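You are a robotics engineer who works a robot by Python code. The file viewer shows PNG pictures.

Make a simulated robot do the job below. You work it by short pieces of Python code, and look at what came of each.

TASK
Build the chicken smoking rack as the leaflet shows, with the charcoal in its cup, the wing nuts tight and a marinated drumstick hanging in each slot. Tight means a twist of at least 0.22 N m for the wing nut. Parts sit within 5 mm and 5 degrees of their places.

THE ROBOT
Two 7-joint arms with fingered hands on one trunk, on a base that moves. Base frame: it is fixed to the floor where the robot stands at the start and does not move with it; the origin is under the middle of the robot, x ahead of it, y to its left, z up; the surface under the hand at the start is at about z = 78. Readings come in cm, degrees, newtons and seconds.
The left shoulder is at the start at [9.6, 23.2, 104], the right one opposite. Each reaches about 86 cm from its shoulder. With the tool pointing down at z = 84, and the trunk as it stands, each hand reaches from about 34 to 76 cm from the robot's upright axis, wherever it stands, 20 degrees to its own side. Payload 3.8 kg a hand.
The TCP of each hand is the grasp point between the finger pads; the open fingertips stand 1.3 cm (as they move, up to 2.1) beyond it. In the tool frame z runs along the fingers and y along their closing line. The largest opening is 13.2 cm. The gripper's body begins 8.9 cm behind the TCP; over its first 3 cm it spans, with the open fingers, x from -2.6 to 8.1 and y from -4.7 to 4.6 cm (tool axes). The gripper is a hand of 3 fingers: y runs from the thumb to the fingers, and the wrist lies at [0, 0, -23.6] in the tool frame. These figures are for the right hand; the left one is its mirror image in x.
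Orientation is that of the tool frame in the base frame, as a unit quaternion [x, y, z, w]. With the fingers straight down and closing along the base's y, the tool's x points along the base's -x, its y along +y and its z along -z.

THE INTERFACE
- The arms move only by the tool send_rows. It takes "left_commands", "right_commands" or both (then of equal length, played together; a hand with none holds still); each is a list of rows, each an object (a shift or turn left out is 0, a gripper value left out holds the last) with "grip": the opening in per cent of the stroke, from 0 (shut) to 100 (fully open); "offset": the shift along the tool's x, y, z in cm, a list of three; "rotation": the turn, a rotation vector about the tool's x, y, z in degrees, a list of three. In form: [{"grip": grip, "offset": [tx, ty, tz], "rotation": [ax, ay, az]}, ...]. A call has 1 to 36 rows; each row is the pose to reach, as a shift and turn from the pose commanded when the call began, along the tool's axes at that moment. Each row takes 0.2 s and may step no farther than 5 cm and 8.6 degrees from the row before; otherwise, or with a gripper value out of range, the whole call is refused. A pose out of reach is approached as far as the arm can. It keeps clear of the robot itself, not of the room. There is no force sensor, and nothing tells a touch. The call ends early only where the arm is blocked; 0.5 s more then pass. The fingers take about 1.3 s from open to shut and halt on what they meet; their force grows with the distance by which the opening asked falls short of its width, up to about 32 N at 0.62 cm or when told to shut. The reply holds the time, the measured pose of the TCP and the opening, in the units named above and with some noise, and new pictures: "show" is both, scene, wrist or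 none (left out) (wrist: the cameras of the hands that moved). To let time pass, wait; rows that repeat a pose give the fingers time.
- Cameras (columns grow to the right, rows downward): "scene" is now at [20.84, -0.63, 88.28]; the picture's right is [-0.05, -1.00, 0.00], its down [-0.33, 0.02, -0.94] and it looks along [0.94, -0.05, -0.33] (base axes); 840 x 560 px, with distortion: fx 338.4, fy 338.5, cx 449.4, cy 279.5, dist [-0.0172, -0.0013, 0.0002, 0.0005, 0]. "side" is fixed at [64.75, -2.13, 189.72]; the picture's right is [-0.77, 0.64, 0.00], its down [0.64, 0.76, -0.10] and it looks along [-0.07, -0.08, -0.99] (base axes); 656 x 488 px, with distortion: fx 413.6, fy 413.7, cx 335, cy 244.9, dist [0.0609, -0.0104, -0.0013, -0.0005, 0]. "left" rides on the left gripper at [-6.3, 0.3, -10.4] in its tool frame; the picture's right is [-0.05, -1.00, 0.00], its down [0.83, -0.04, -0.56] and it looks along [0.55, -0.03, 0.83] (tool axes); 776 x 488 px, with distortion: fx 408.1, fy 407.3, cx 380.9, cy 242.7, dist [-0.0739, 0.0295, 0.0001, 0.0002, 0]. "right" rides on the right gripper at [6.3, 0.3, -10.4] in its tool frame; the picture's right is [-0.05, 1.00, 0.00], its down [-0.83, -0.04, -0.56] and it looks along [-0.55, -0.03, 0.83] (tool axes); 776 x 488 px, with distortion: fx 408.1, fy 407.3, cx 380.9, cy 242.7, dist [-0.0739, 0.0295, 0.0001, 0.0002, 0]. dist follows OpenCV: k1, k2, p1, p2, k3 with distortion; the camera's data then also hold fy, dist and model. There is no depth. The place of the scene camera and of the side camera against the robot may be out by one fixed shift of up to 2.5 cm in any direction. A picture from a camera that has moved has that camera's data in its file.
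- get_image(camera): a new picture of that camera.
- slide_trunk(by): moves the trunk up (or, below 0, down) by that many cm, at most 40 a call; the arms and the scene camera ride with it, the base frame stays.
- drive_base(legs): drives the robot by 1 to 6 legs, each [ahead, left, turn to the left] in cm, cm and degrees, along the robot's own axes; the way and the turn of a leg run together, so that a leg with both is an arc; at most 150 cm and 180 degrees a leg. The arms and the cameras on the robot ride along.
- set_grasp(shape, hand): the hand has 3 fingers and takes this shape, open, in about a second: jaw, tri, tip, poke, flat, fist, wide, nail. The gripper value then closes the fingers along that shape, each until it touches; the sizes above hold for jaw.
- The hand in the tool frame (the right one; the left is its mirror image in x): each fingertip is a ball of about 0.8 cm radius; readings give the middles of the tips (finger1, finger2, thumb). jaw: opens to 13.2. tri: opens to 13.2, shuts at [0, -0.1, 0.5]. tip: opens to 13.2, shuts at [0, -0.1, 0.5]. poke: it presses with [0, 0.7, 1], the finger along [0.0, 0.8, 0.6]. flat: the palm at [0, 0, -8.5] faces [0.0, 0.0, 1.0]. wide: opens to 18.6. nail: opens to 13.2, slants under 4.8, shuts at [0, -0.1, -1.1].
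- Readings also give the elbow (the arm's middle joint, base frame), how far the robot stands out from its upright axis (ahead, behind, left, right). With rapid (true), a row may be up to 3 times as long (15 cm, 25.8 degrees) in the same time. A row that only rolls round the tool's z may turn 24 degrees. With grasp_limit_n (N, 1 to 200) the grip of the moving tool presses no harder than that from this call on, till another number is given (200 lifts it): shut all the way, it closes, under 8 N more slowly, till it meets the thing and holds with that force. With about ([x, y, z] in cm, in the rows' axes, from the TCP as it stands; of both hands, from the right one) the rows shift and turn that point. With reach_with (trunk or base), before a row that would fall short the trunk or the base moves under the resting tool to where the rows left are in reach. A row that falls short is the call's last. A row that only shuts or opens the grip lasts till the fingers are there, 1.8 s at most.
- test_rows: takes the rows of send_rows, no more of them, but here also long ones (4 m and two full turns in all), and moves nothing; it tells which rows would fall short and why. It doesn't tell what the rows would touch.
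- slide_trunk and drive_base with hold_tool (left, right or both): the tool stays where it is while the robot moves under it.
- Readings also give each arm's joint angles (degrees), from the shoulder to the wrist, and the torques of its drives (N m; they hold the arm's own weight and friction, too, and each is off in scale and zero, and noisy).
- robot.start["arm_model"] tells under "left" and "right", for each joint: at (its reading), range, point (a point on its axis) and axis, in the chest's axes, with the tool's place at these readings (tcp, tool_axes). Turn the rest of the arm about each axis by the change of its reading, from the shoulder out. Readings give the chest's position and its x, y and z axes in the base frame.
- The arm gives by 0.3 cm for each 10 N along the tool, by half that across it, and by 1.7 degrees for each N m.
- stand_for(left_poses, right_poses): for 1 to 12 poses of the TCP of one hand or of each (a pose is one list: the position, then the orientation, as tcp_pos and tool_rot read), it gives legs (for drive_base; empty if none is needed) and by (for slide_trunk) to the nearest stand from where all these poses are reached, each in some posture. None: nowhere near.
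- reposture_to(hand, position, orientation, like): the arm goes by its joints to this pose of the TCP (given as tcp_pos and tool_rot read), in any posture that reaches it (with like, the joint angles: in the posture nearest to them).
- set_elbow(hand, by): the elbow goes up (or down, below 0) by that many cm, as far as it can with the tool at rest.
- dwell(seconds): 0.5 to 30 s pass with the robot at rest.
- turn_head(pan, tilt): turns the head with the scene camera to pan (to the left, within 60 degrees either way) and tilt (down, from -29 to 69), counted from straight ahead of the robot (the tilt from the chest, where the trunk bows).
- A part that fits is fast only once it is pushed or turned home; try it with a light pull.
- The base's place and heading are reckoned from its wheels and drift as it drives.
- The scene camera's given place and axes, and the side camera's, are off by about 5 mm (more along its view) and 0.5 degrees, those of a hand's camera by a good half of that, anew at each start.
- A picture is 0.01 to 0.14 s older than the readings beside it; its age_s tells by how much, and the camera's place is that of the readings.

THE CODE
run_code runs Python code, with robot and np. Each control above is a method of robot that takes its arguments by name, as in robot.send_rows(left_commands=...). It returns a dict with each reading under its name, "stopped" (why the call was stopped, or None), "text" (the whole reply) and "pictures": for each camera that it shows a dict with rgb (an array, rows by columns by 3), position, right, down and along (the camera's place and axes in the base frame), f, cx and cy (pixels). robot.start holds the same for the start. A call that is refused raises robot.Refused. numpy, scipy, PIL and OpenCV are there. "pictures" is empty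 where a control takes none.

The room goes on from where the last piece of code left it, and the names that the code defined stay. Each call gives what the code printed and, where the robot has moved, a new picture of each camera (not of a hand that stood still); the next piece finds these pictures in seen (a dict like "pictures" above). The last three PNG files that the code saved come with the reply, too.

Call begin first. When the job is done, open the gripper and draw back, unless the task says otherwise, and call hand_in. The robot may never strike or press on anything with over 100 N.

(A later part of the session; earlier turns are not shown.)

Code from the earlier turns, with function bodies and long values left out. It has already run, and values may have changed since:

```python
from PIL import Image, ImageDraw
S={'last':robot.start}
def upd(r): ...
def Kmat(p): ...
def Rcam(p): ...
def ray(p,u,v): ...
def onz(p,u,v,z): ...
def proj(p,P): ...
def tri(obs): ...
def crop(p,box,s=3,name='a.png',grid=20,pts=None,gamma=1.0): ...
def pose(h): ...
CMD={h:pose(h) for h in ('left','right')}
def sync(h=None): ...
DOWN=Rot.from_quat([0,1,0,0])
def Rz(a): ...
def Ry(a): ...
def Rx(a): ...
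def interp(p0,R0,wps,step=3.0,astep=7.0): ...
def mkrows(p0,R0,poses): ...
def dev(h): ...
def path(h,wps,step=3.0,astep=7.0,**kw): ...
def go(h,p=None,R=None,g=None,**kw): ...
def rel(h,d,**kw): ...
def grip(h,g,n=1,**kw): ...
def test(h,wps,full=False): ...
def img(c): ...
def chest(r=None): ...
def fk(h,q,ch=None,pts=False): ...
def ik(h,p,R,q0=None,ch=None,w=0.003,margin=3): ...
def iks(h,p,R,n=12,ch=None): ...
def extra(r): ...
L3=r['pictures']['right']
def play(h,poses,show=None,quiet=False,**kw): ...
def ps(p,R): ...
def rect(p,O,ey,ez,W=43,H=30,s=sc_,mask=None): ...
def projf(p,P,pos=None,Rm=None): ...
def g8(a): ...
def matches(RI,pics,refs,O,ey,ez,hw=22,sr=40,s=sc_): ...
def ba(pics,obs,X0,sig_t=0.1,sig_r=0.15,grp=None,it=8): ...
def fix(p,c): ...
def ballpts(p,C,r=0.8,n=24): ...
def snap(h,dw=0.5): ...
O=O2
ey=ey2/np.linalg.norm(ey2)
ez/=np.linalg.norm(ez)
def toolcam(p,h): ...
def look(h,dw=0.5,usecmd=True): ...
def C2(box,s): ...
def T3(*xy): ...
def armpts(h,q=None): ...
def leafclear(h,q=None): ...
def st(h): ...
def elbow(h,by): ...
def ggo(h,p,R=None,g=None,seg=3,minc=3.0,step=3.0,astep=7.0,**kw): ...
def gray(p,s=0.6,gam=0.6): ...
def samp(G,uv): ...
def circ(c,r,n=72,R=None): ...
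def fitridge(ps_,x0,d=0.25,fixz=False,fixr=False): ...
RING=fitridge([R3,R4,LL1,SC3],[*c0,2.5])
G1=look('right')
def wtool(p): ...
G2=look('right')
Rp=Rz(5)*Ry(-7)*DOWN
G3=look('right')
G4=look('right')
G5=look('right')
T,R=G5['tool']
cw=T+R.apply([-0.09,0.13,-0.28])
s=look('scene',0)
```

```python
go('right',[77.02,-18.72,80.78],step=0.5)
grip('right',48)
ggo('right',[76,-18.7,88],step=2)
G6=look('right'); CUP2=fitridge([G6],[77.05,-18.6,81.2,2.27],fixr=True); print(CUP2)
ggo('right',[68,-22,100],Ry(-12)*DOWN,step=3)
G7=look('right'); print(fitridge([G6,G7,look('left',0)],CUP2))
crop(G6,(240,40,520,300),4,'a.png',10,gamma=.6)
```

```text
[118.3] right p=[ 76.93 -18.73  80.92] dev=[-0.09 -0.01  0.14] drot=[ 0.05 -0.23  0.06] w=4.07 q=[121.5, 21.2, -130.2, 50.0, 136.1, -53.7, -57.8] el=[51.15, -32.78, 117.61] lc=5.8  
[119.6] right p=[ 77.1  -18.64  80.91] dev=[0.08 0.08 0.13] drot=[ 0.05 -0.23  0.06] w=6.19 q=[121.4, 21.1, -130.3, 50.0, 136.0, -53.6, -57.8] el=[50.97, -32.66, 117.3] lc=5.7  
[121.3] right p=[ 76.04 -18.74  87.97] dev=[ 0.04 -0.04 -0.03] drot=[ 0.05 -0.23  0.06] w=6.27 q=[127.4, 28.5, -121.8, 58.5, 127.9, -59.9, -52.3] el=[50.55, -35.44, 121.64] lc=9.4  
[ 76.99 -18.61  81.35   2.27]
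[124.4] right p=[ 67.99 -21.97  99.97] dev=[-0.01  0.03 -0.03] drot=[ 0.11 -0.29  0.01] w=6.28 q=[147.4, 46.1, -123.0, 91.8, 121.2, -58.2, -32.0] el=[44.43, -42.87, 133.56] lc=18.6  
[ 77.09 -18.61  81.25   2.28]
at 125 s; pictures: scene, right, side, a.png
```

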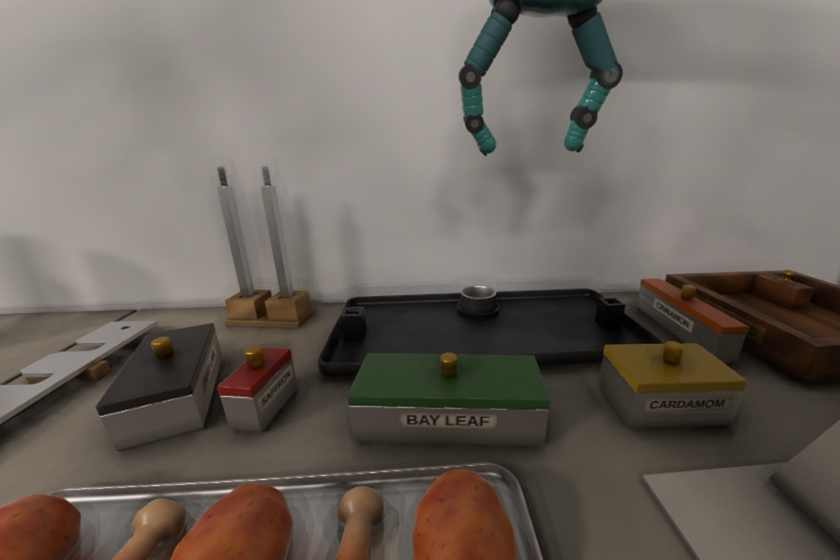

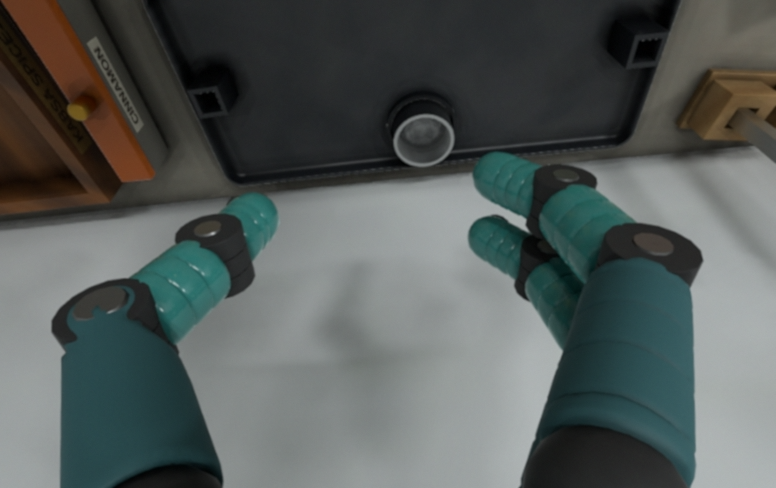

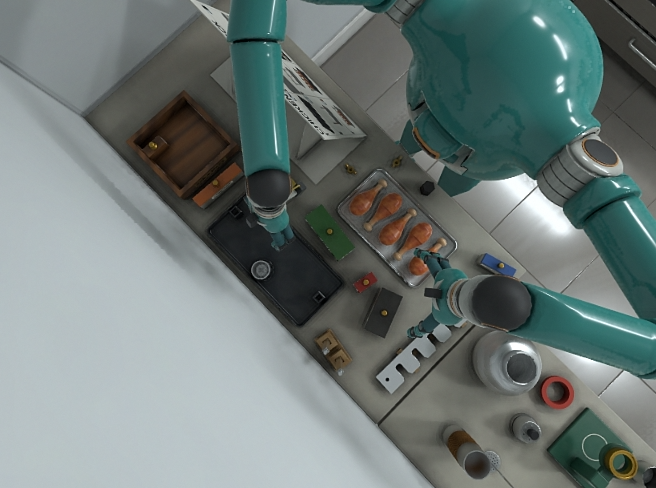

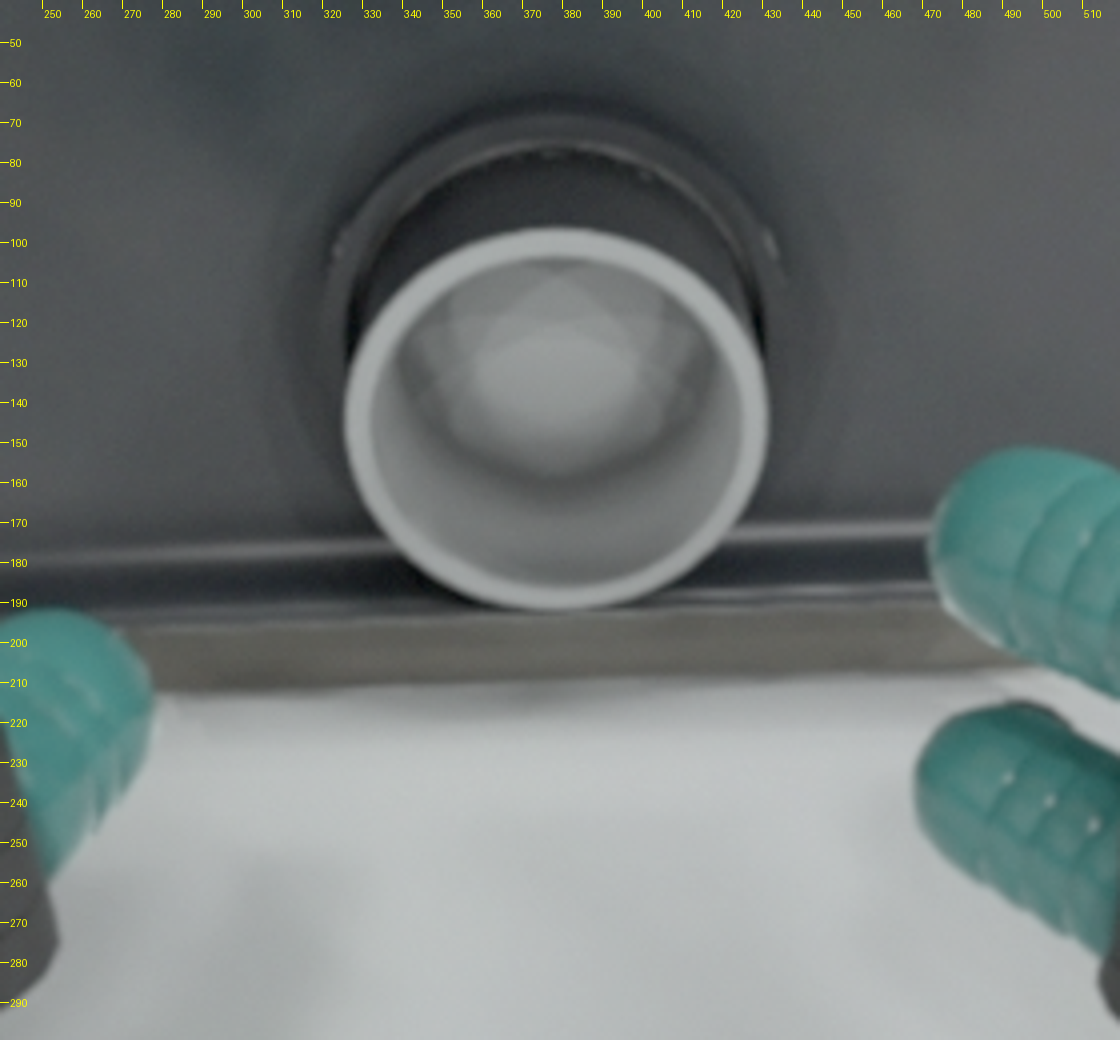

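```python
def drive(a,l,t=0,**kw):
    r=upd(robot.drive_base(legs=[[a,l,t]],**kw)); sync(); print('base',r['robot x, y, heading'],r['stopped'],extra(r)); return r
go('right',[64,-20,103],Ry(-8)*DOWN)
drive(-19,12)
st('right'); st('left')
test('right',[([33,-7,98],DOWN),([29.5,-6.6,88],DOWN),([29.5,-6.6,81],DOWN)])
```

```text
[126.5] right p=[ 63.9  -20.01 102.9 ] dev=[-0.1  -0.01 -0.1 ] drot=[0.11 0.09 0.12] w=6.28 q=[150.3, 46.5, -119.1, 93.8, 126.0, -64.7, -30.5] el=[43.1, -42.84, 135.01] lc=19.5  
base [-6.09, -1.92, -0.2] None {}
[128.8] right p=[ 45.58  -8.06 103.11] dev=[0. 0. 0.] drot=[0. 0. 0.] w=6.28 q=[150.3, 46.5, -119.1, 93.7, 125.9, -64.7, -30.6] el=[25.07, -30.73, 135.33] lc=24.1  
[128.8] left p=[ 35.67  19.96 110.12] dev=[0. 0. 0.] drot=[0. 0. 0.] w=13.21 q=[139.4, 92.3, -90.4, 120.0, -61.1, 82.0, 97.1] el=[13.45, 47.71, 128.02] lc=56.8  
every row is in reach
right fingertips at the last pose, as now bent (base frame): [[28.4, -2.7, 80.4], [30.8, -2.7, 80.4], [29.6, -10.7, 80.5]]
at 129 s; pictures: scene, right, left, side
```

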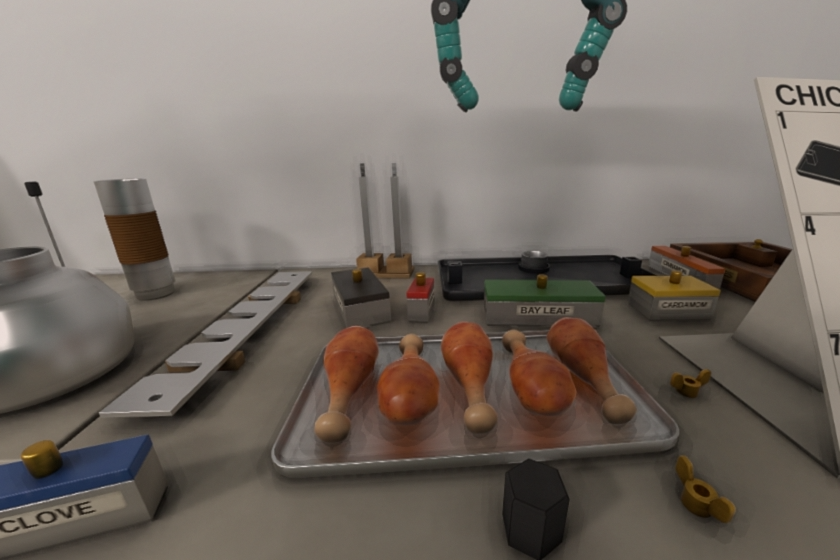

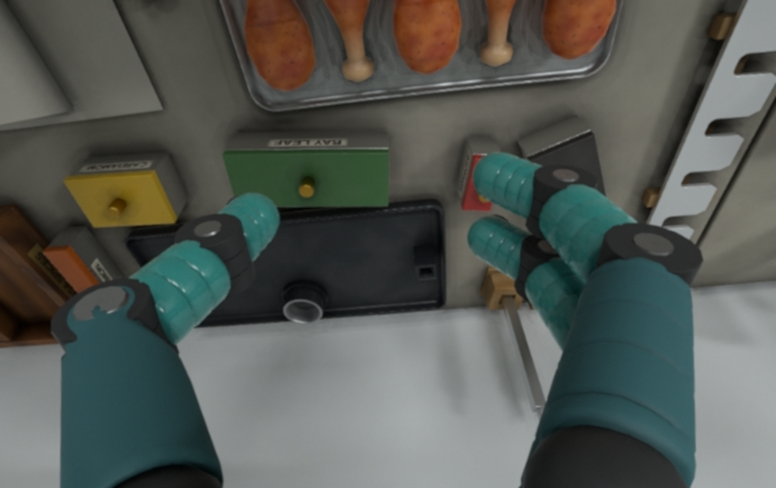

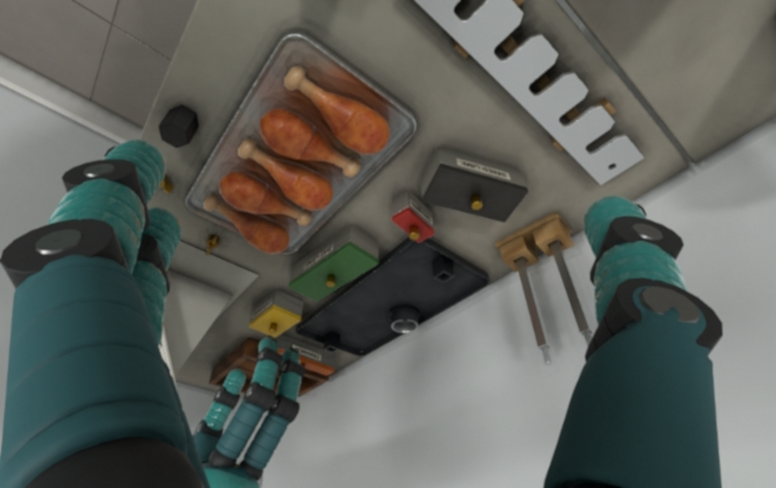

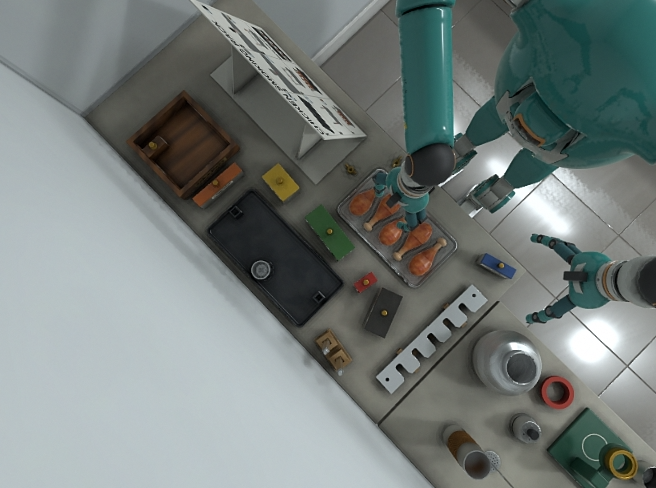

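```python
LC=look('left'); 
go('right',[32,-12,96],Ry(-3)*DOWN); C1=look('right')
go('right',[29.5,-6.8,88],Ry(-7)*DOWN); C2_=look('right')
u,v=proj(C1,[29.5,-6.8,81]); crop(C1,(u-70,max(v-70,0),u+70,v+70),6,'a.png',10,gamma=.5); print(u,v)
u,v=proj(C2_,[29.5,-6.8,81]); crop(C2_,(u-80,max(v-80,0),u+80,v+80),6,'b.png',10,gamma=.5); print(u,v)
crop(LC,(140,90,220,170),10,'c.png',10,gamma=.5)
```

```text
[131.0] right p=[ 32.03 -11.95  96.07] dev=[0.03 0.05 0.07] drot=[ 0.12 -0.21 -0.23] w=6.28 q=[148.9, 58.3, -117.6, 126.4, 113.1, -57.5, -8.4] el=[23.01, -36.88, 134.38] lc=22.3  
[133.3] right p=[29.52 -6.68 87.84] dev=[ 0.02  0.12 -0.16] drot=[0.23 0.12 0.01] w=6.28 q=[144.1, 40.8, -120.4, 128.9, 94.9, -45.6, 16.7] el=[27.31, -27.98, 131.93] lc=22.8  
463.84207702739513 37.571283173419715
372.27155486636156 125.99802081108858
at 134 s; pictures: scene, right, side, a.png, b.png, c.png
```

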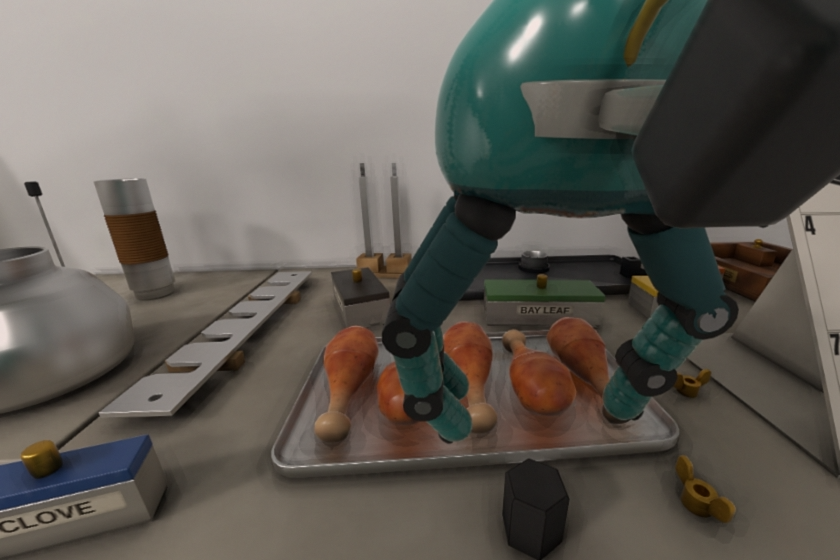

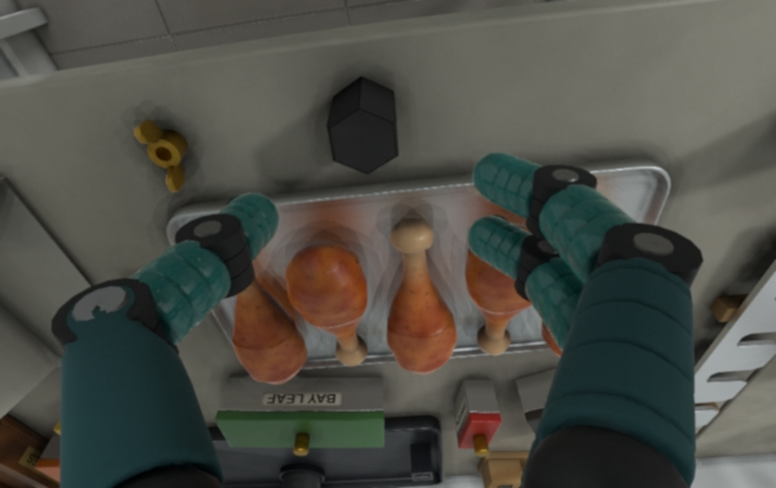

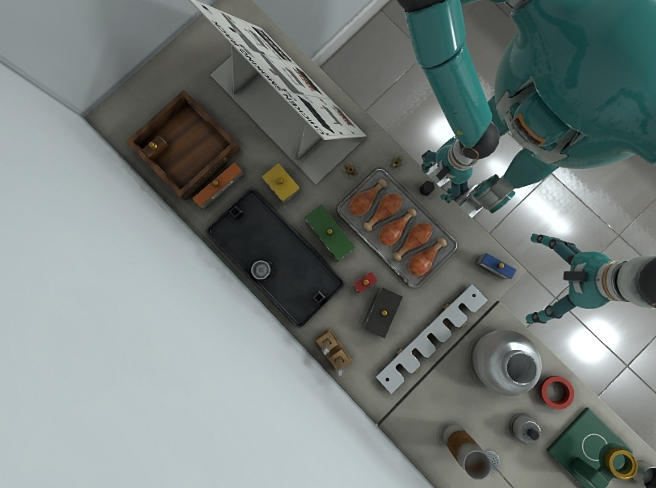

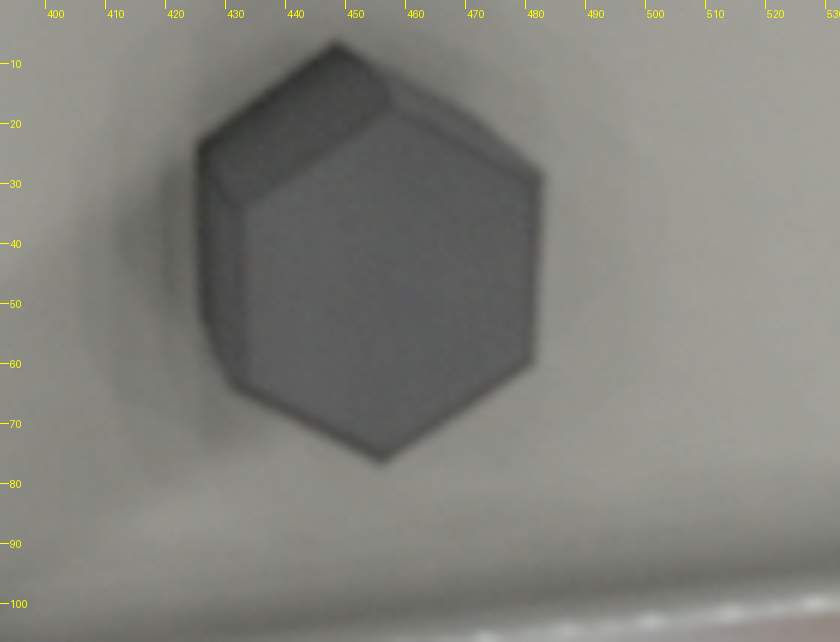

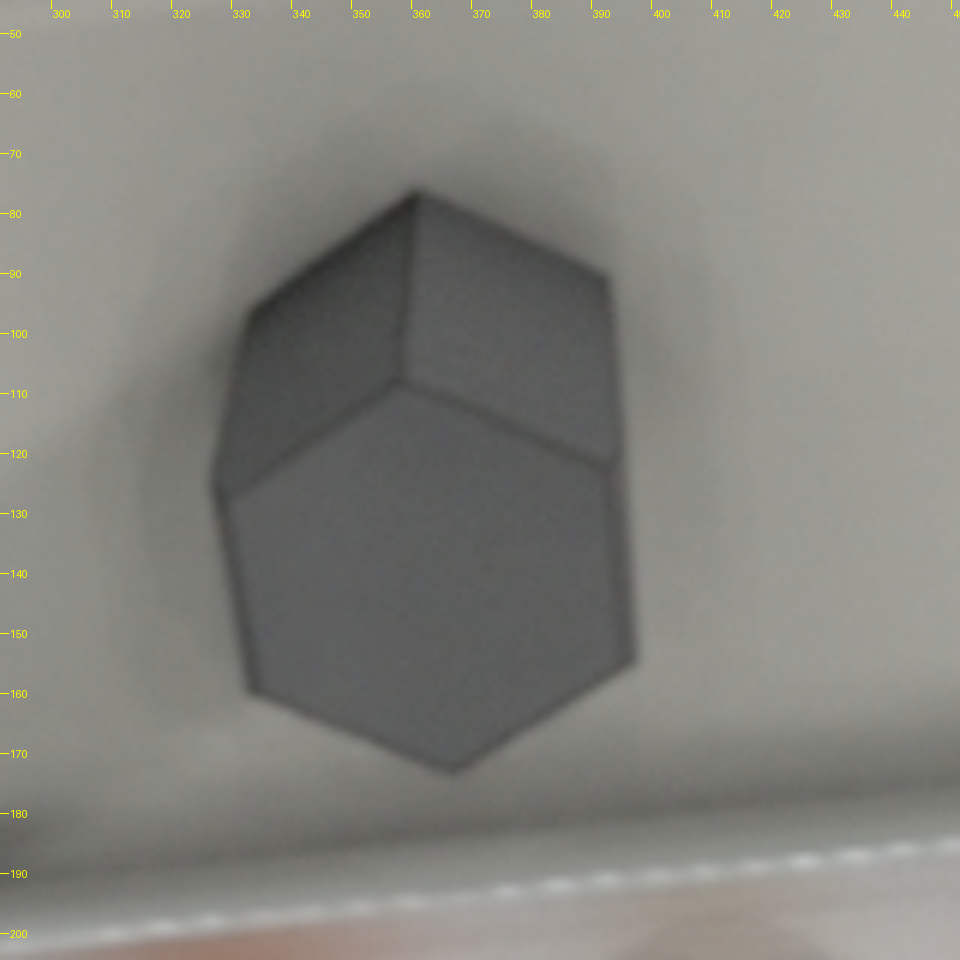

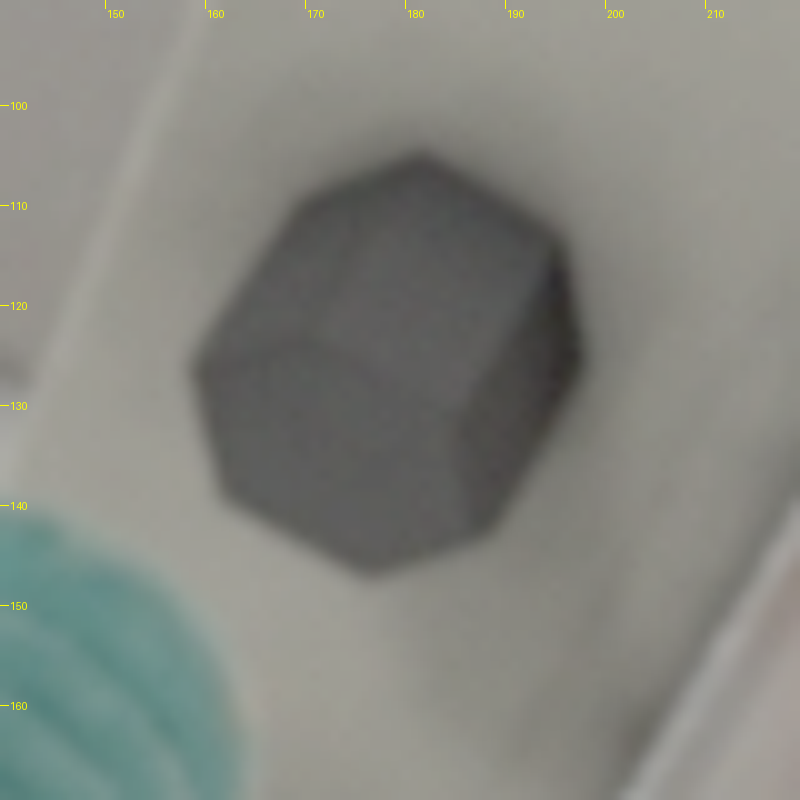

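```python
ca=C2((393,0),6); cb=C2((292,45),6)
A=[(392,108),(543,178),(534,365),(383,464),(236,388),(242,205)]; B=[(402,383),(620,465),(636,662),(452,774),(250,692),(215,495)]
H=np.array([tri([(C1,*ca(*a)),(C2_,*cb(*b))])[0] for a,b in zip(A,B)]); print(H,H.mean(0))
print(tri([(C1,*np.mean([ca(*a) for a in A],0)),(C2_,*np.mean([cb(*b) for b in B],0)),(LC,174,135.5)]))
d=H-H.mean(0); print(np.linalg.norm(d[:,:2],axis=1), np.degrees(np.arctan2(d[:,1],d[:,0]))%60)
print('bottom',tri([(C1,*ca(337,42)),(C2_,*cb(418,189))]), tri([(C1,*ca(197,147)),(C2_,*cb(250,312))]))
```

```text
[[28.33 -7.32 81.74]
 [28.99 -5.84 81.73]
 [30.72 -5.74 81.49]
 [31.59 -7.19 81.56]
 [30.8  -8.68 81.55]
 [29.08 -8.7  81.78]] [29.92 -7.25 81.64]
(array([29.88, -7.25, 81.63]), [0.02, 0.02, 0.0])
[1.6  1.68 1.71 1.68 1.69 1.68] [2.56 3.48 1.99 1.78 1.55 0.02]
bottom (array([28.2 , -7.31, 78.07]), [0.03, 0.03]) (array([29.13, -8.77, 78.13]), [0.02, 0.02])
at 134 s; pictures: none, as the robot has not moved
```

```python
TZ=78.05
Rk=Rz(2)*Ry(-5)*DOWN
go('right',[29.85,-7.25,84.5],Rk,40,step=1.5)
go('right',[29.85,-7.25,81.5],step=1.0)
r=grip('right',0,grasp_limit_n=10); print(r['right_fingertips'])
K1=look('right')
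go('right',[29.9,-7.25,84],step=.8); go('right',[36,-7.25,94],step=2.5)
K2=look('right')
crop(K1,(260,110,500,320),4,'a.png',10,gamma=.5);crop(K2,(260,110,500,320),4,'b.png',10,gamma=.5)
```

```text
[134.9] right p=[29.81 -7.14 84.37] dev=[-0.04  0.11 -0.13] drot=[ 0.25 -0.04  0.19] w=5.05 q=[138.8, 38.5, -123.1, 126.5, 90.4, -42.8, 15.4] el=[28.95, -27.82, 129.66] lc=20.2  
[136.0] right p=[29.78 -6.97 81.57] dev=[-0.07  0.28  0.07] drot=[ 0.25 -0.04  0.19] w=5.31 q=[137.2, 35.8, -125.1, 125.5, 85.7, -40.8, 19.4] el=[30.06, -26.69, 127.94] lc=18.9  
[137.5] right p=[29.76 -6.98 81.6 ] dev=[-0.09  0.27  0.1 ] drot=[ 0.25 -0.04  0.19] w=2.65 q=[137.0, 35.7, -125.1, 125.5, 85.7, -40.8, 19.4] el=[30.06, -26.69, 127.94] lc=18.9  
[[1.22, 2.14, 0.49], [-1.23, 2.03, 0.47], [0.0, -2.23, 0.42]]
[139.2] right p=[30.07 -7.12 83.94] dev=[ 0.17  0.13 -0.06] drot=[ 0.25 -0.04  0.19] w=2.61 q=[139.7, 38.5, -123.5, 126.5, 90.6, -42.5, 15.3] el=[29.33, -27.81, 129.66] lc=19.9  
[140.5] right p=[35.96 -7.15 93.93] dev=[-0.04  0.1  -0.07] drot=[ 0.25 -0.04  0.19] w=2.61 q=[144.7, 47.7, -116.6, 115.9, 112.2, -54.7, -10.1] el=[26.48, -31.86, 132.63] lc=21.7
at 141 s; pictures: scene, right, side, a.png, b.png
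```

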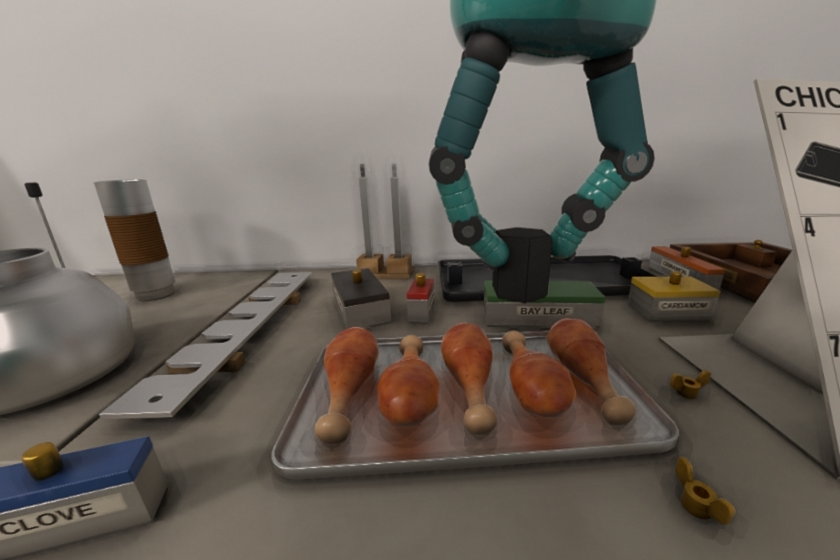

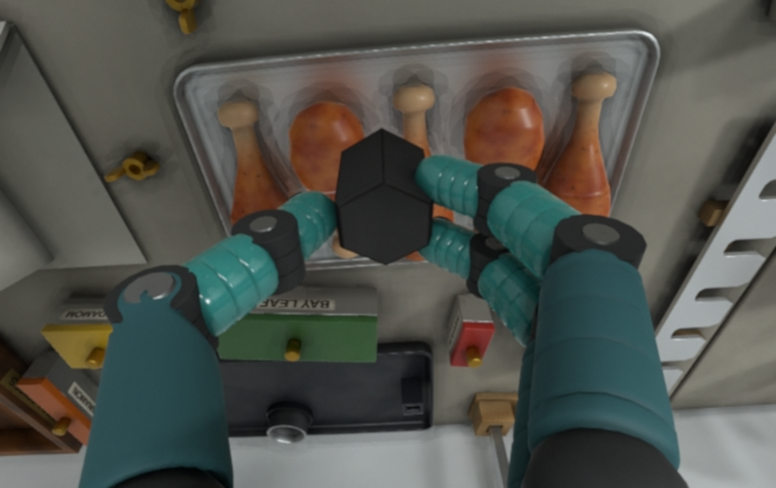

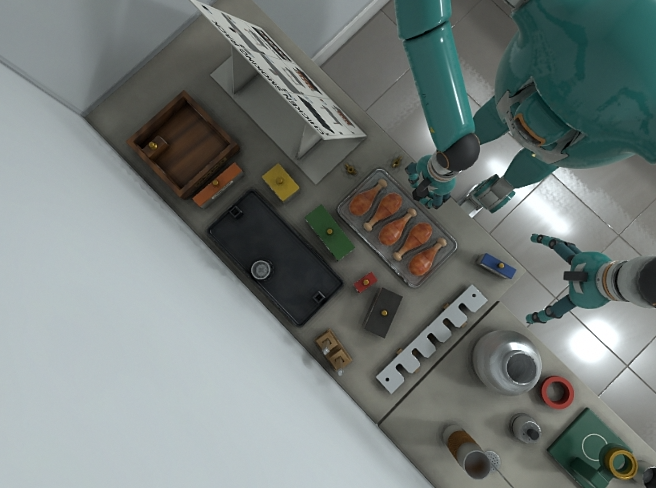

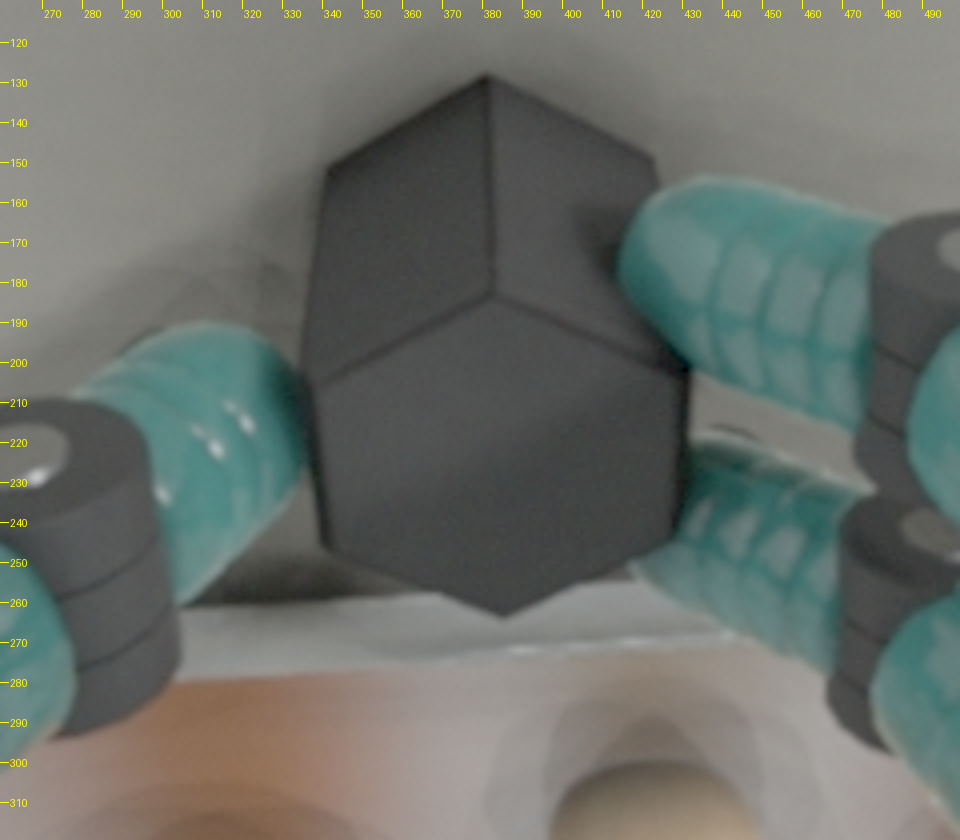

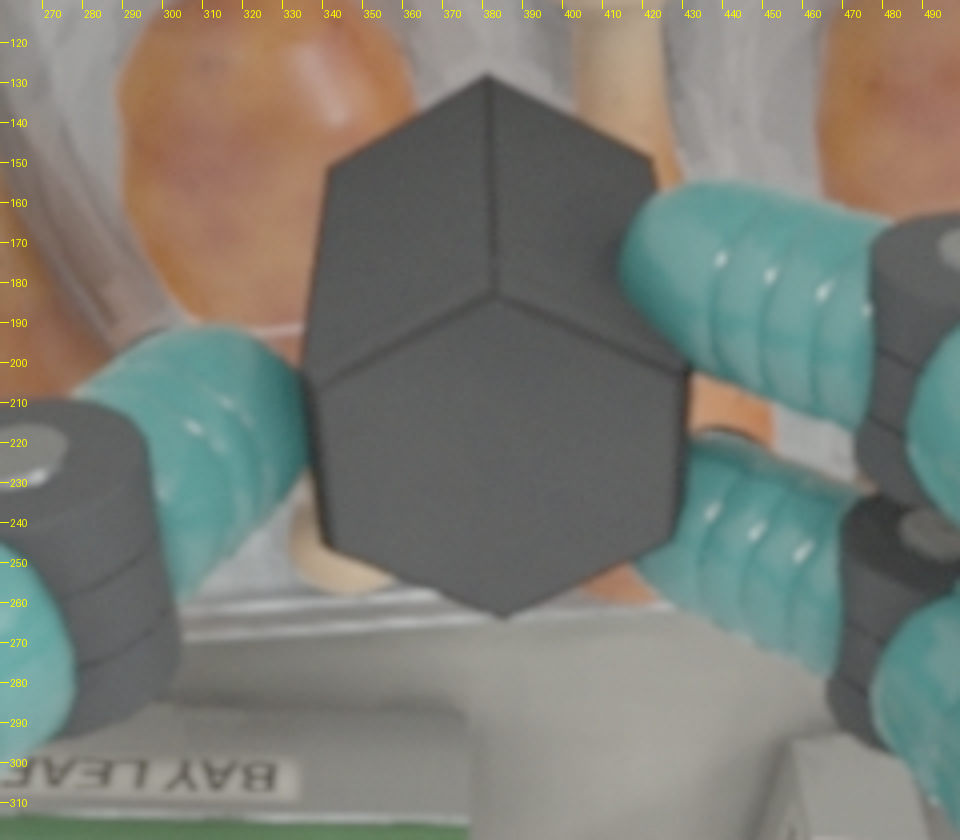

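```python
cc=C2((260,110),4)
Hk=np.array([onz(K1,*cc(*q),81.63) for q in [(493,292),(692,368),(678,540),(504,618),(324,547),(302,388)]]); T,R=K1['tool']
d=Hk-Hk.mean(0); print(Hk.mean(0),np.degrees(np.arctan2(d[:,1],d[:,0]))%60); KT=R.inv().apply(Hk.mean(0)-T); print(KT)
im,m=rect(fix(L3,'right'),O+ey*26.5,ey,ez,14,10,80); Image.fromarray(im[::-1]).save('a.png')
im,m=rect(fix(L3,'right'),O+ey*13,ey,ez,14,10,80); Image.fromarray(im[::-1]).save('b.png')
go('right',[46,-7,100],step=3)
drive(0,-11); drive(19,0)
st('right'); st('left')
```

```text
[29.97 -6.75 81.63] [ 1.44  1.67  1.91  1.48 59.78  3.28]
[-0.18  0.28 -0.09]
[142.3] right p=[45.91 -6.93 99.84] dev=[-0.09  0.07 -0.16] drot=[0.25 0.07 0.19] w=2.62 q=[140.8, 45.4, -111.0, 90.6, 120.7, -68.4, -30.4] el=[27.57, -30.59, 131.45] lc=21.3  
base [-6.35, -12.47, -0.1] None {}
base [12.93, -12.7, -0.1] None {}
[146.1] right p=[ 64.82 -17.7   99.89] dev=[0. 0. 0.] drot=[0. 0. 0.] w=2.62 q=[140.9, 45.4, -111.1, 90.7, 120.6, -68.2, -30.2] el=[46.25, -41.76, 131.27] lc=16.8  
[146.1] left p=[ 54.55   9.04 110.25] dev=[0. 0. 0.] drot=[0. 0. 0.] w=13.21 q=[139.1, 92.2, -90.6, 120.0, -61.2, 81.7, 97.1] el=[32.31, 36.97, 127.94] lc=41.2
at 146 s; pictures: scene, right, left, side, a.png, b.png
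```

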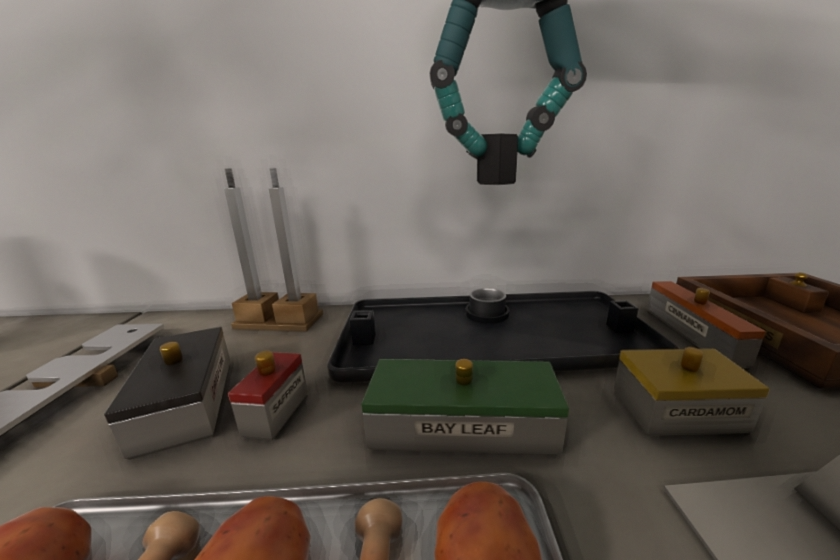

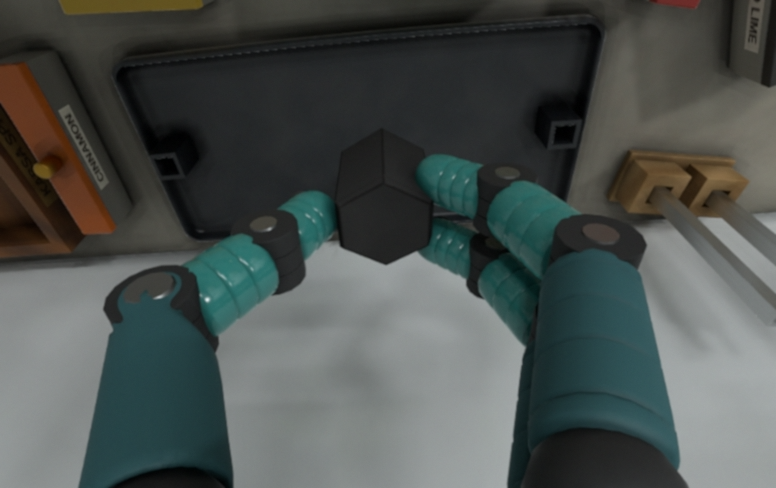

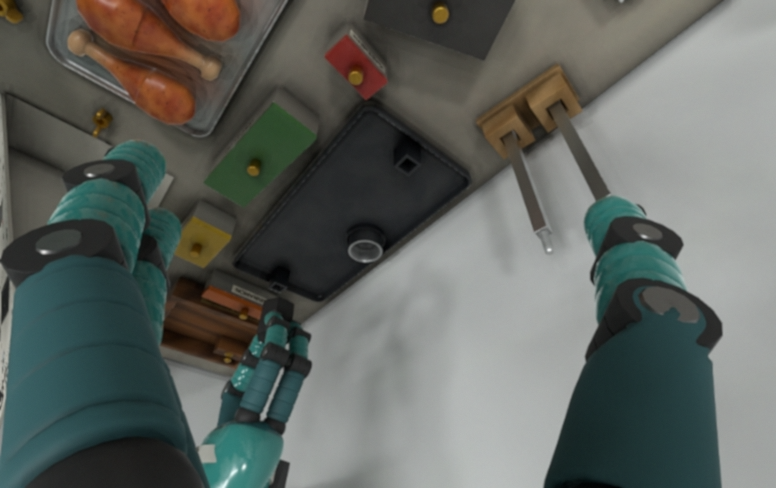

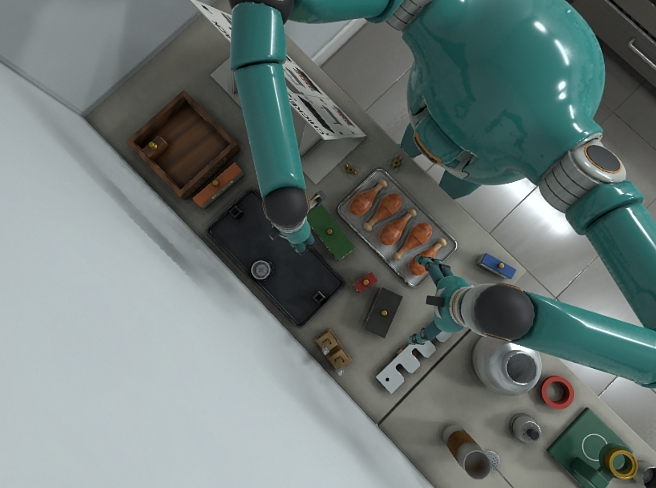

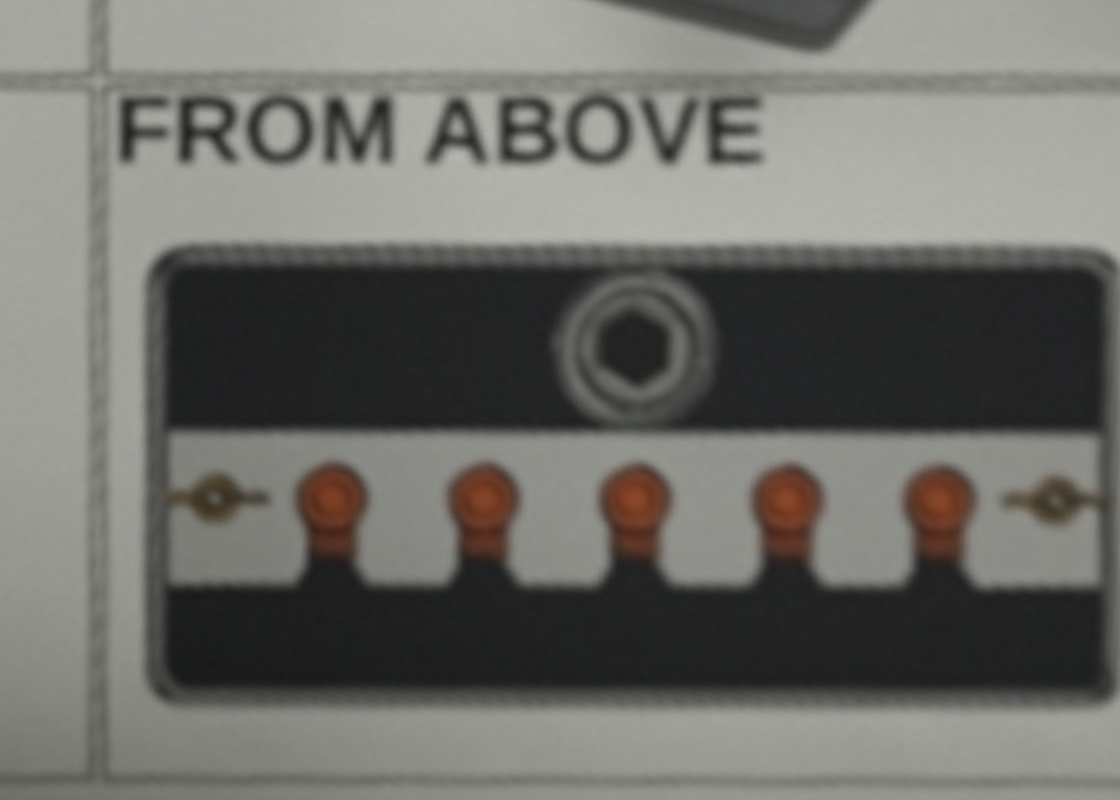

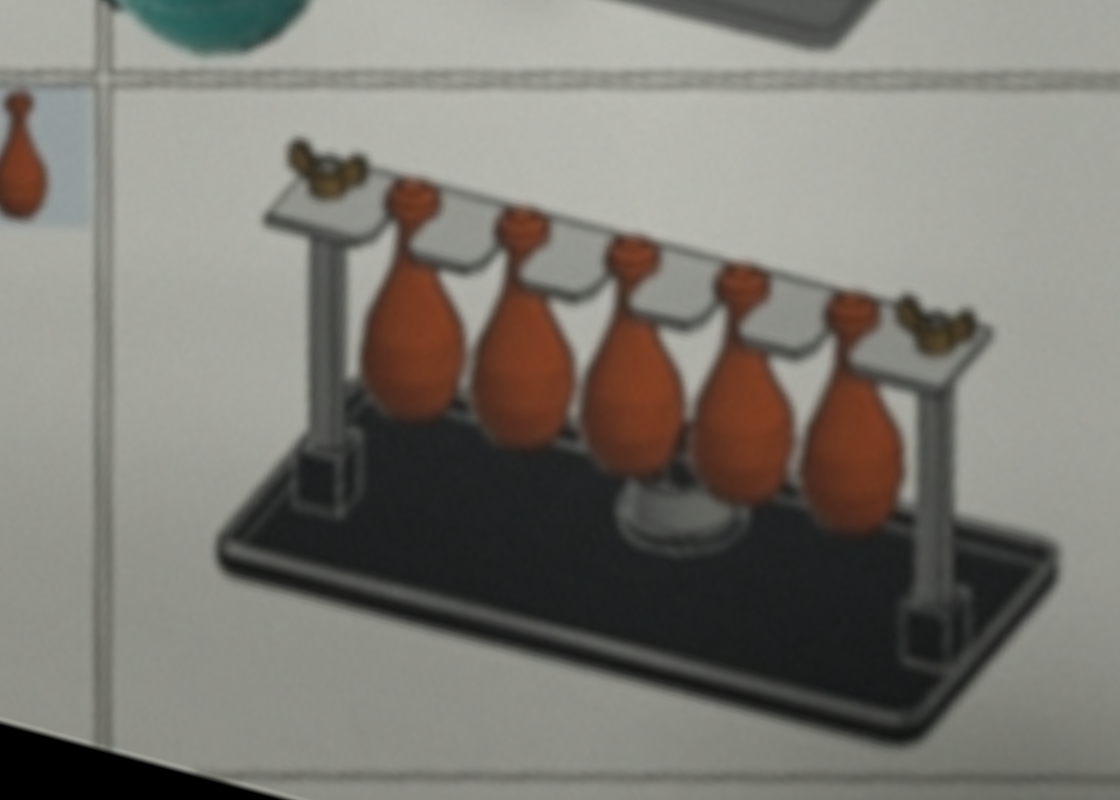

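```python
Rk=Rz(4.5)*Ry(-5)*DOWN
ggo('right',[77,-18.8,90],Rk,step=2.5)
K3=look('right'); LL2=look('left',0)
cu=fitridge([K3],[77.1,-18.6,81.25,2.27],fixz=True); print(cu, fitridge([LL2],cu,fixz=True))
T,R=K3['tool']; print('coal top',T+R.apply(KT))
crop(K3,(260,20,500,280),4,'a.png',10,projf(K3,circ(cu[:3],cu[3],24)),gamma=.6)
```

```text
[149.2] right p=[ 76.82 -18.88  89.8 ] dev=[-0.18 -0.08 -0.2 ] drot=[ 0.02  0.3  -0.02] w=2.63 q=[121.8, 30.7, -108.9, 53.7, 118.5, -69.8, -52.8] el=[51.53, -35.98, 120.26] lc=7.9  
[ 76.91 -18.76  81.25   2.29] [ 76.87 -18.66  81.25   2.27]
coal top [ 77.04 -18.62  89.9 ]
at 150 s; pictures: scene, right, side, a.png
```

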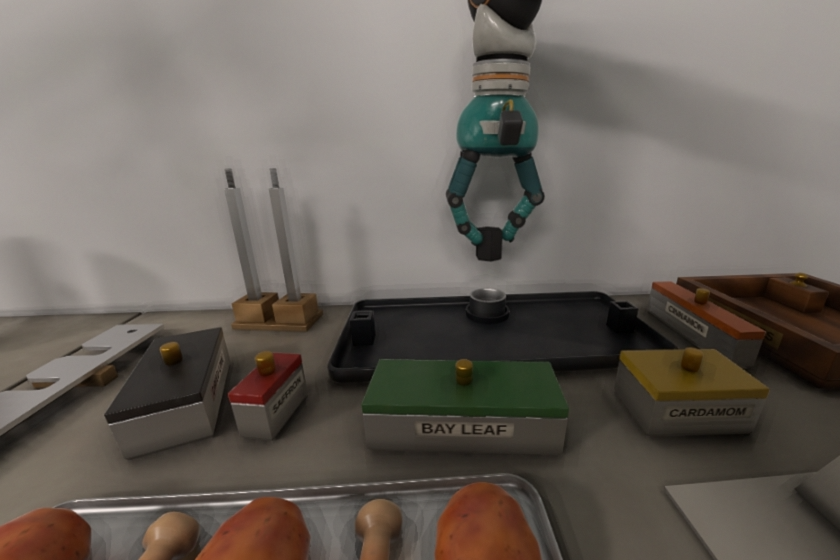

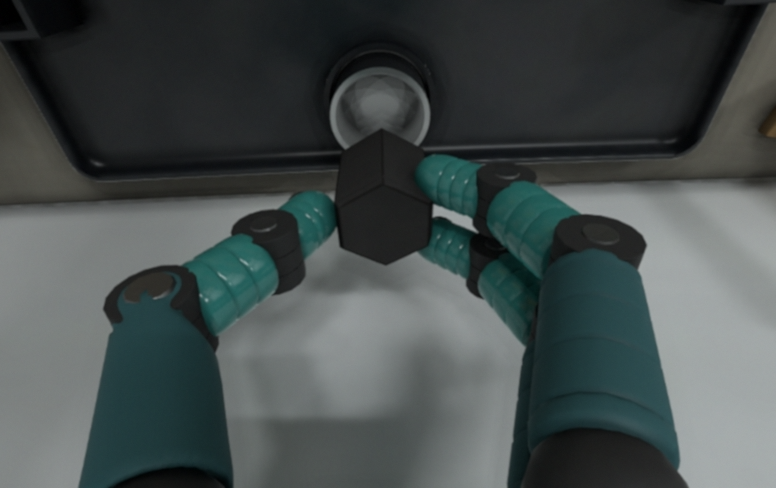

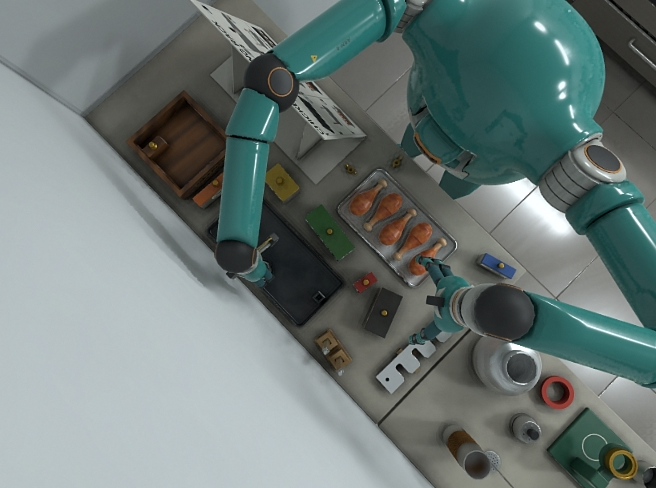

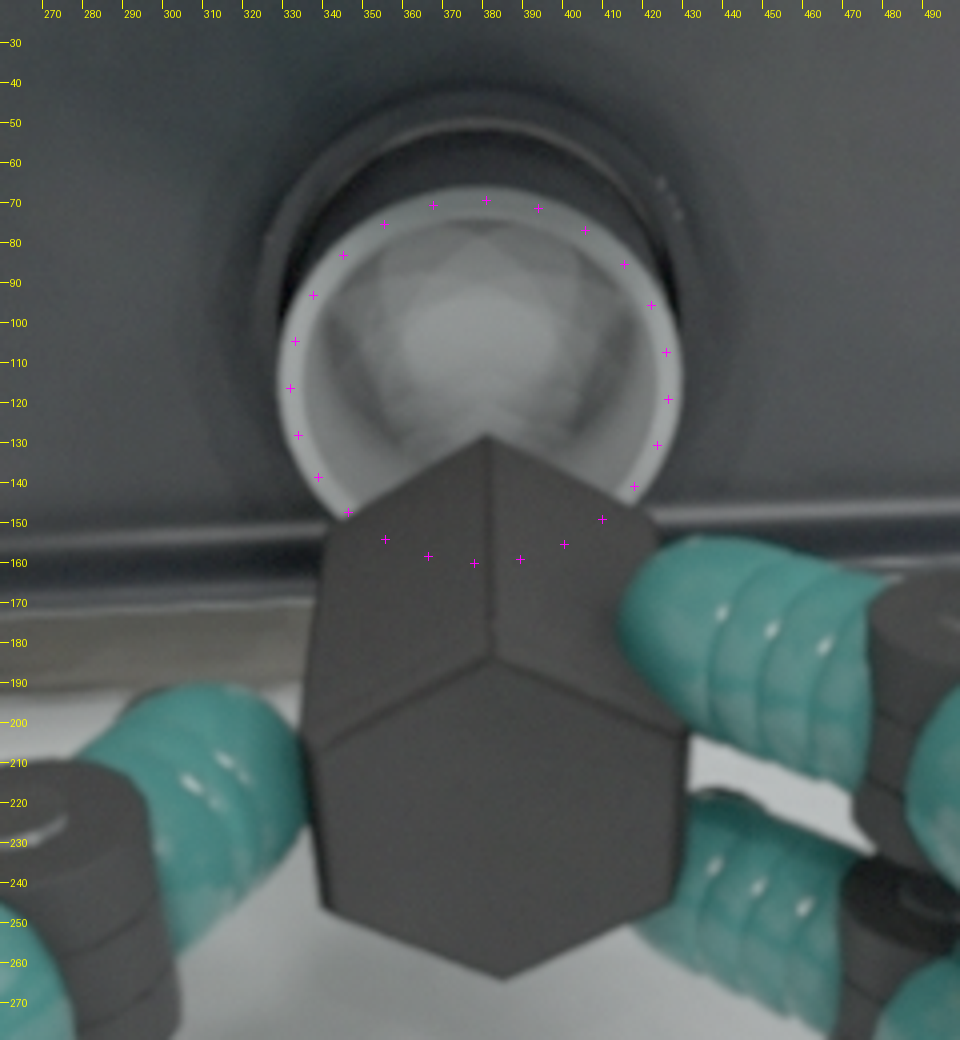

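```python
elbow('right',4)
ggo('right',[76.8,-18.95,85.5],step=1.5)
T,R=look('right')['tool']; e=np.array([76.9,-18.73])-(T+R.apply(KT))[:2]; print('err',e)
go('right',[*(CMD['right'][0][:2]+e),82.65],step=.7)
K4=look('right'); T,R=K4['tool']; print('coal top',T+R.apply(KT))
s=look('scene',0); crop(s,(440,240,540,330),10,'b.png',10,gamma=.6)
```

```text
[151.1] right p=[ 76.95 -18.81  89.75] dev=[-0.05 -0.01 -0.25] drot=[ 0.14  0.3  -0.13] w=2.63 q=[132.4, 23.2, -138.8, 53.5, 150.6, -59.2, -64.1] el=[50.17, -31.49, 124.25] lc=11.0  
[153.4] right p=[ 76.71 -18.91  85.25] dev=[-0.09  0.04 -0.25] drot=[ 0.03  0.3  -0.14] w=2.63 q=[127.3, 23.9, -133.9, 54.3, 142.7, -56.4, -60.3] el=[50.74, -32.22, 121.54] lc=8.8  
err [ 0.07 -0.13]
[155.2] right p=[ 76.79 -18.98  82.65] dev=[-0.08  0.1   0.  ] drot=[ 0.14  0.3  -0.13] w=2.67 q=[121.1, 24.5, -126.2, 51.7, 133.2, -57.5, -57.6] el=[51.49, -33.58, 118.65] lc=6.7  
coal top [ 76.9  -18.73  82.86]
at 156 s; pictures: scene, right, side, b.png
```

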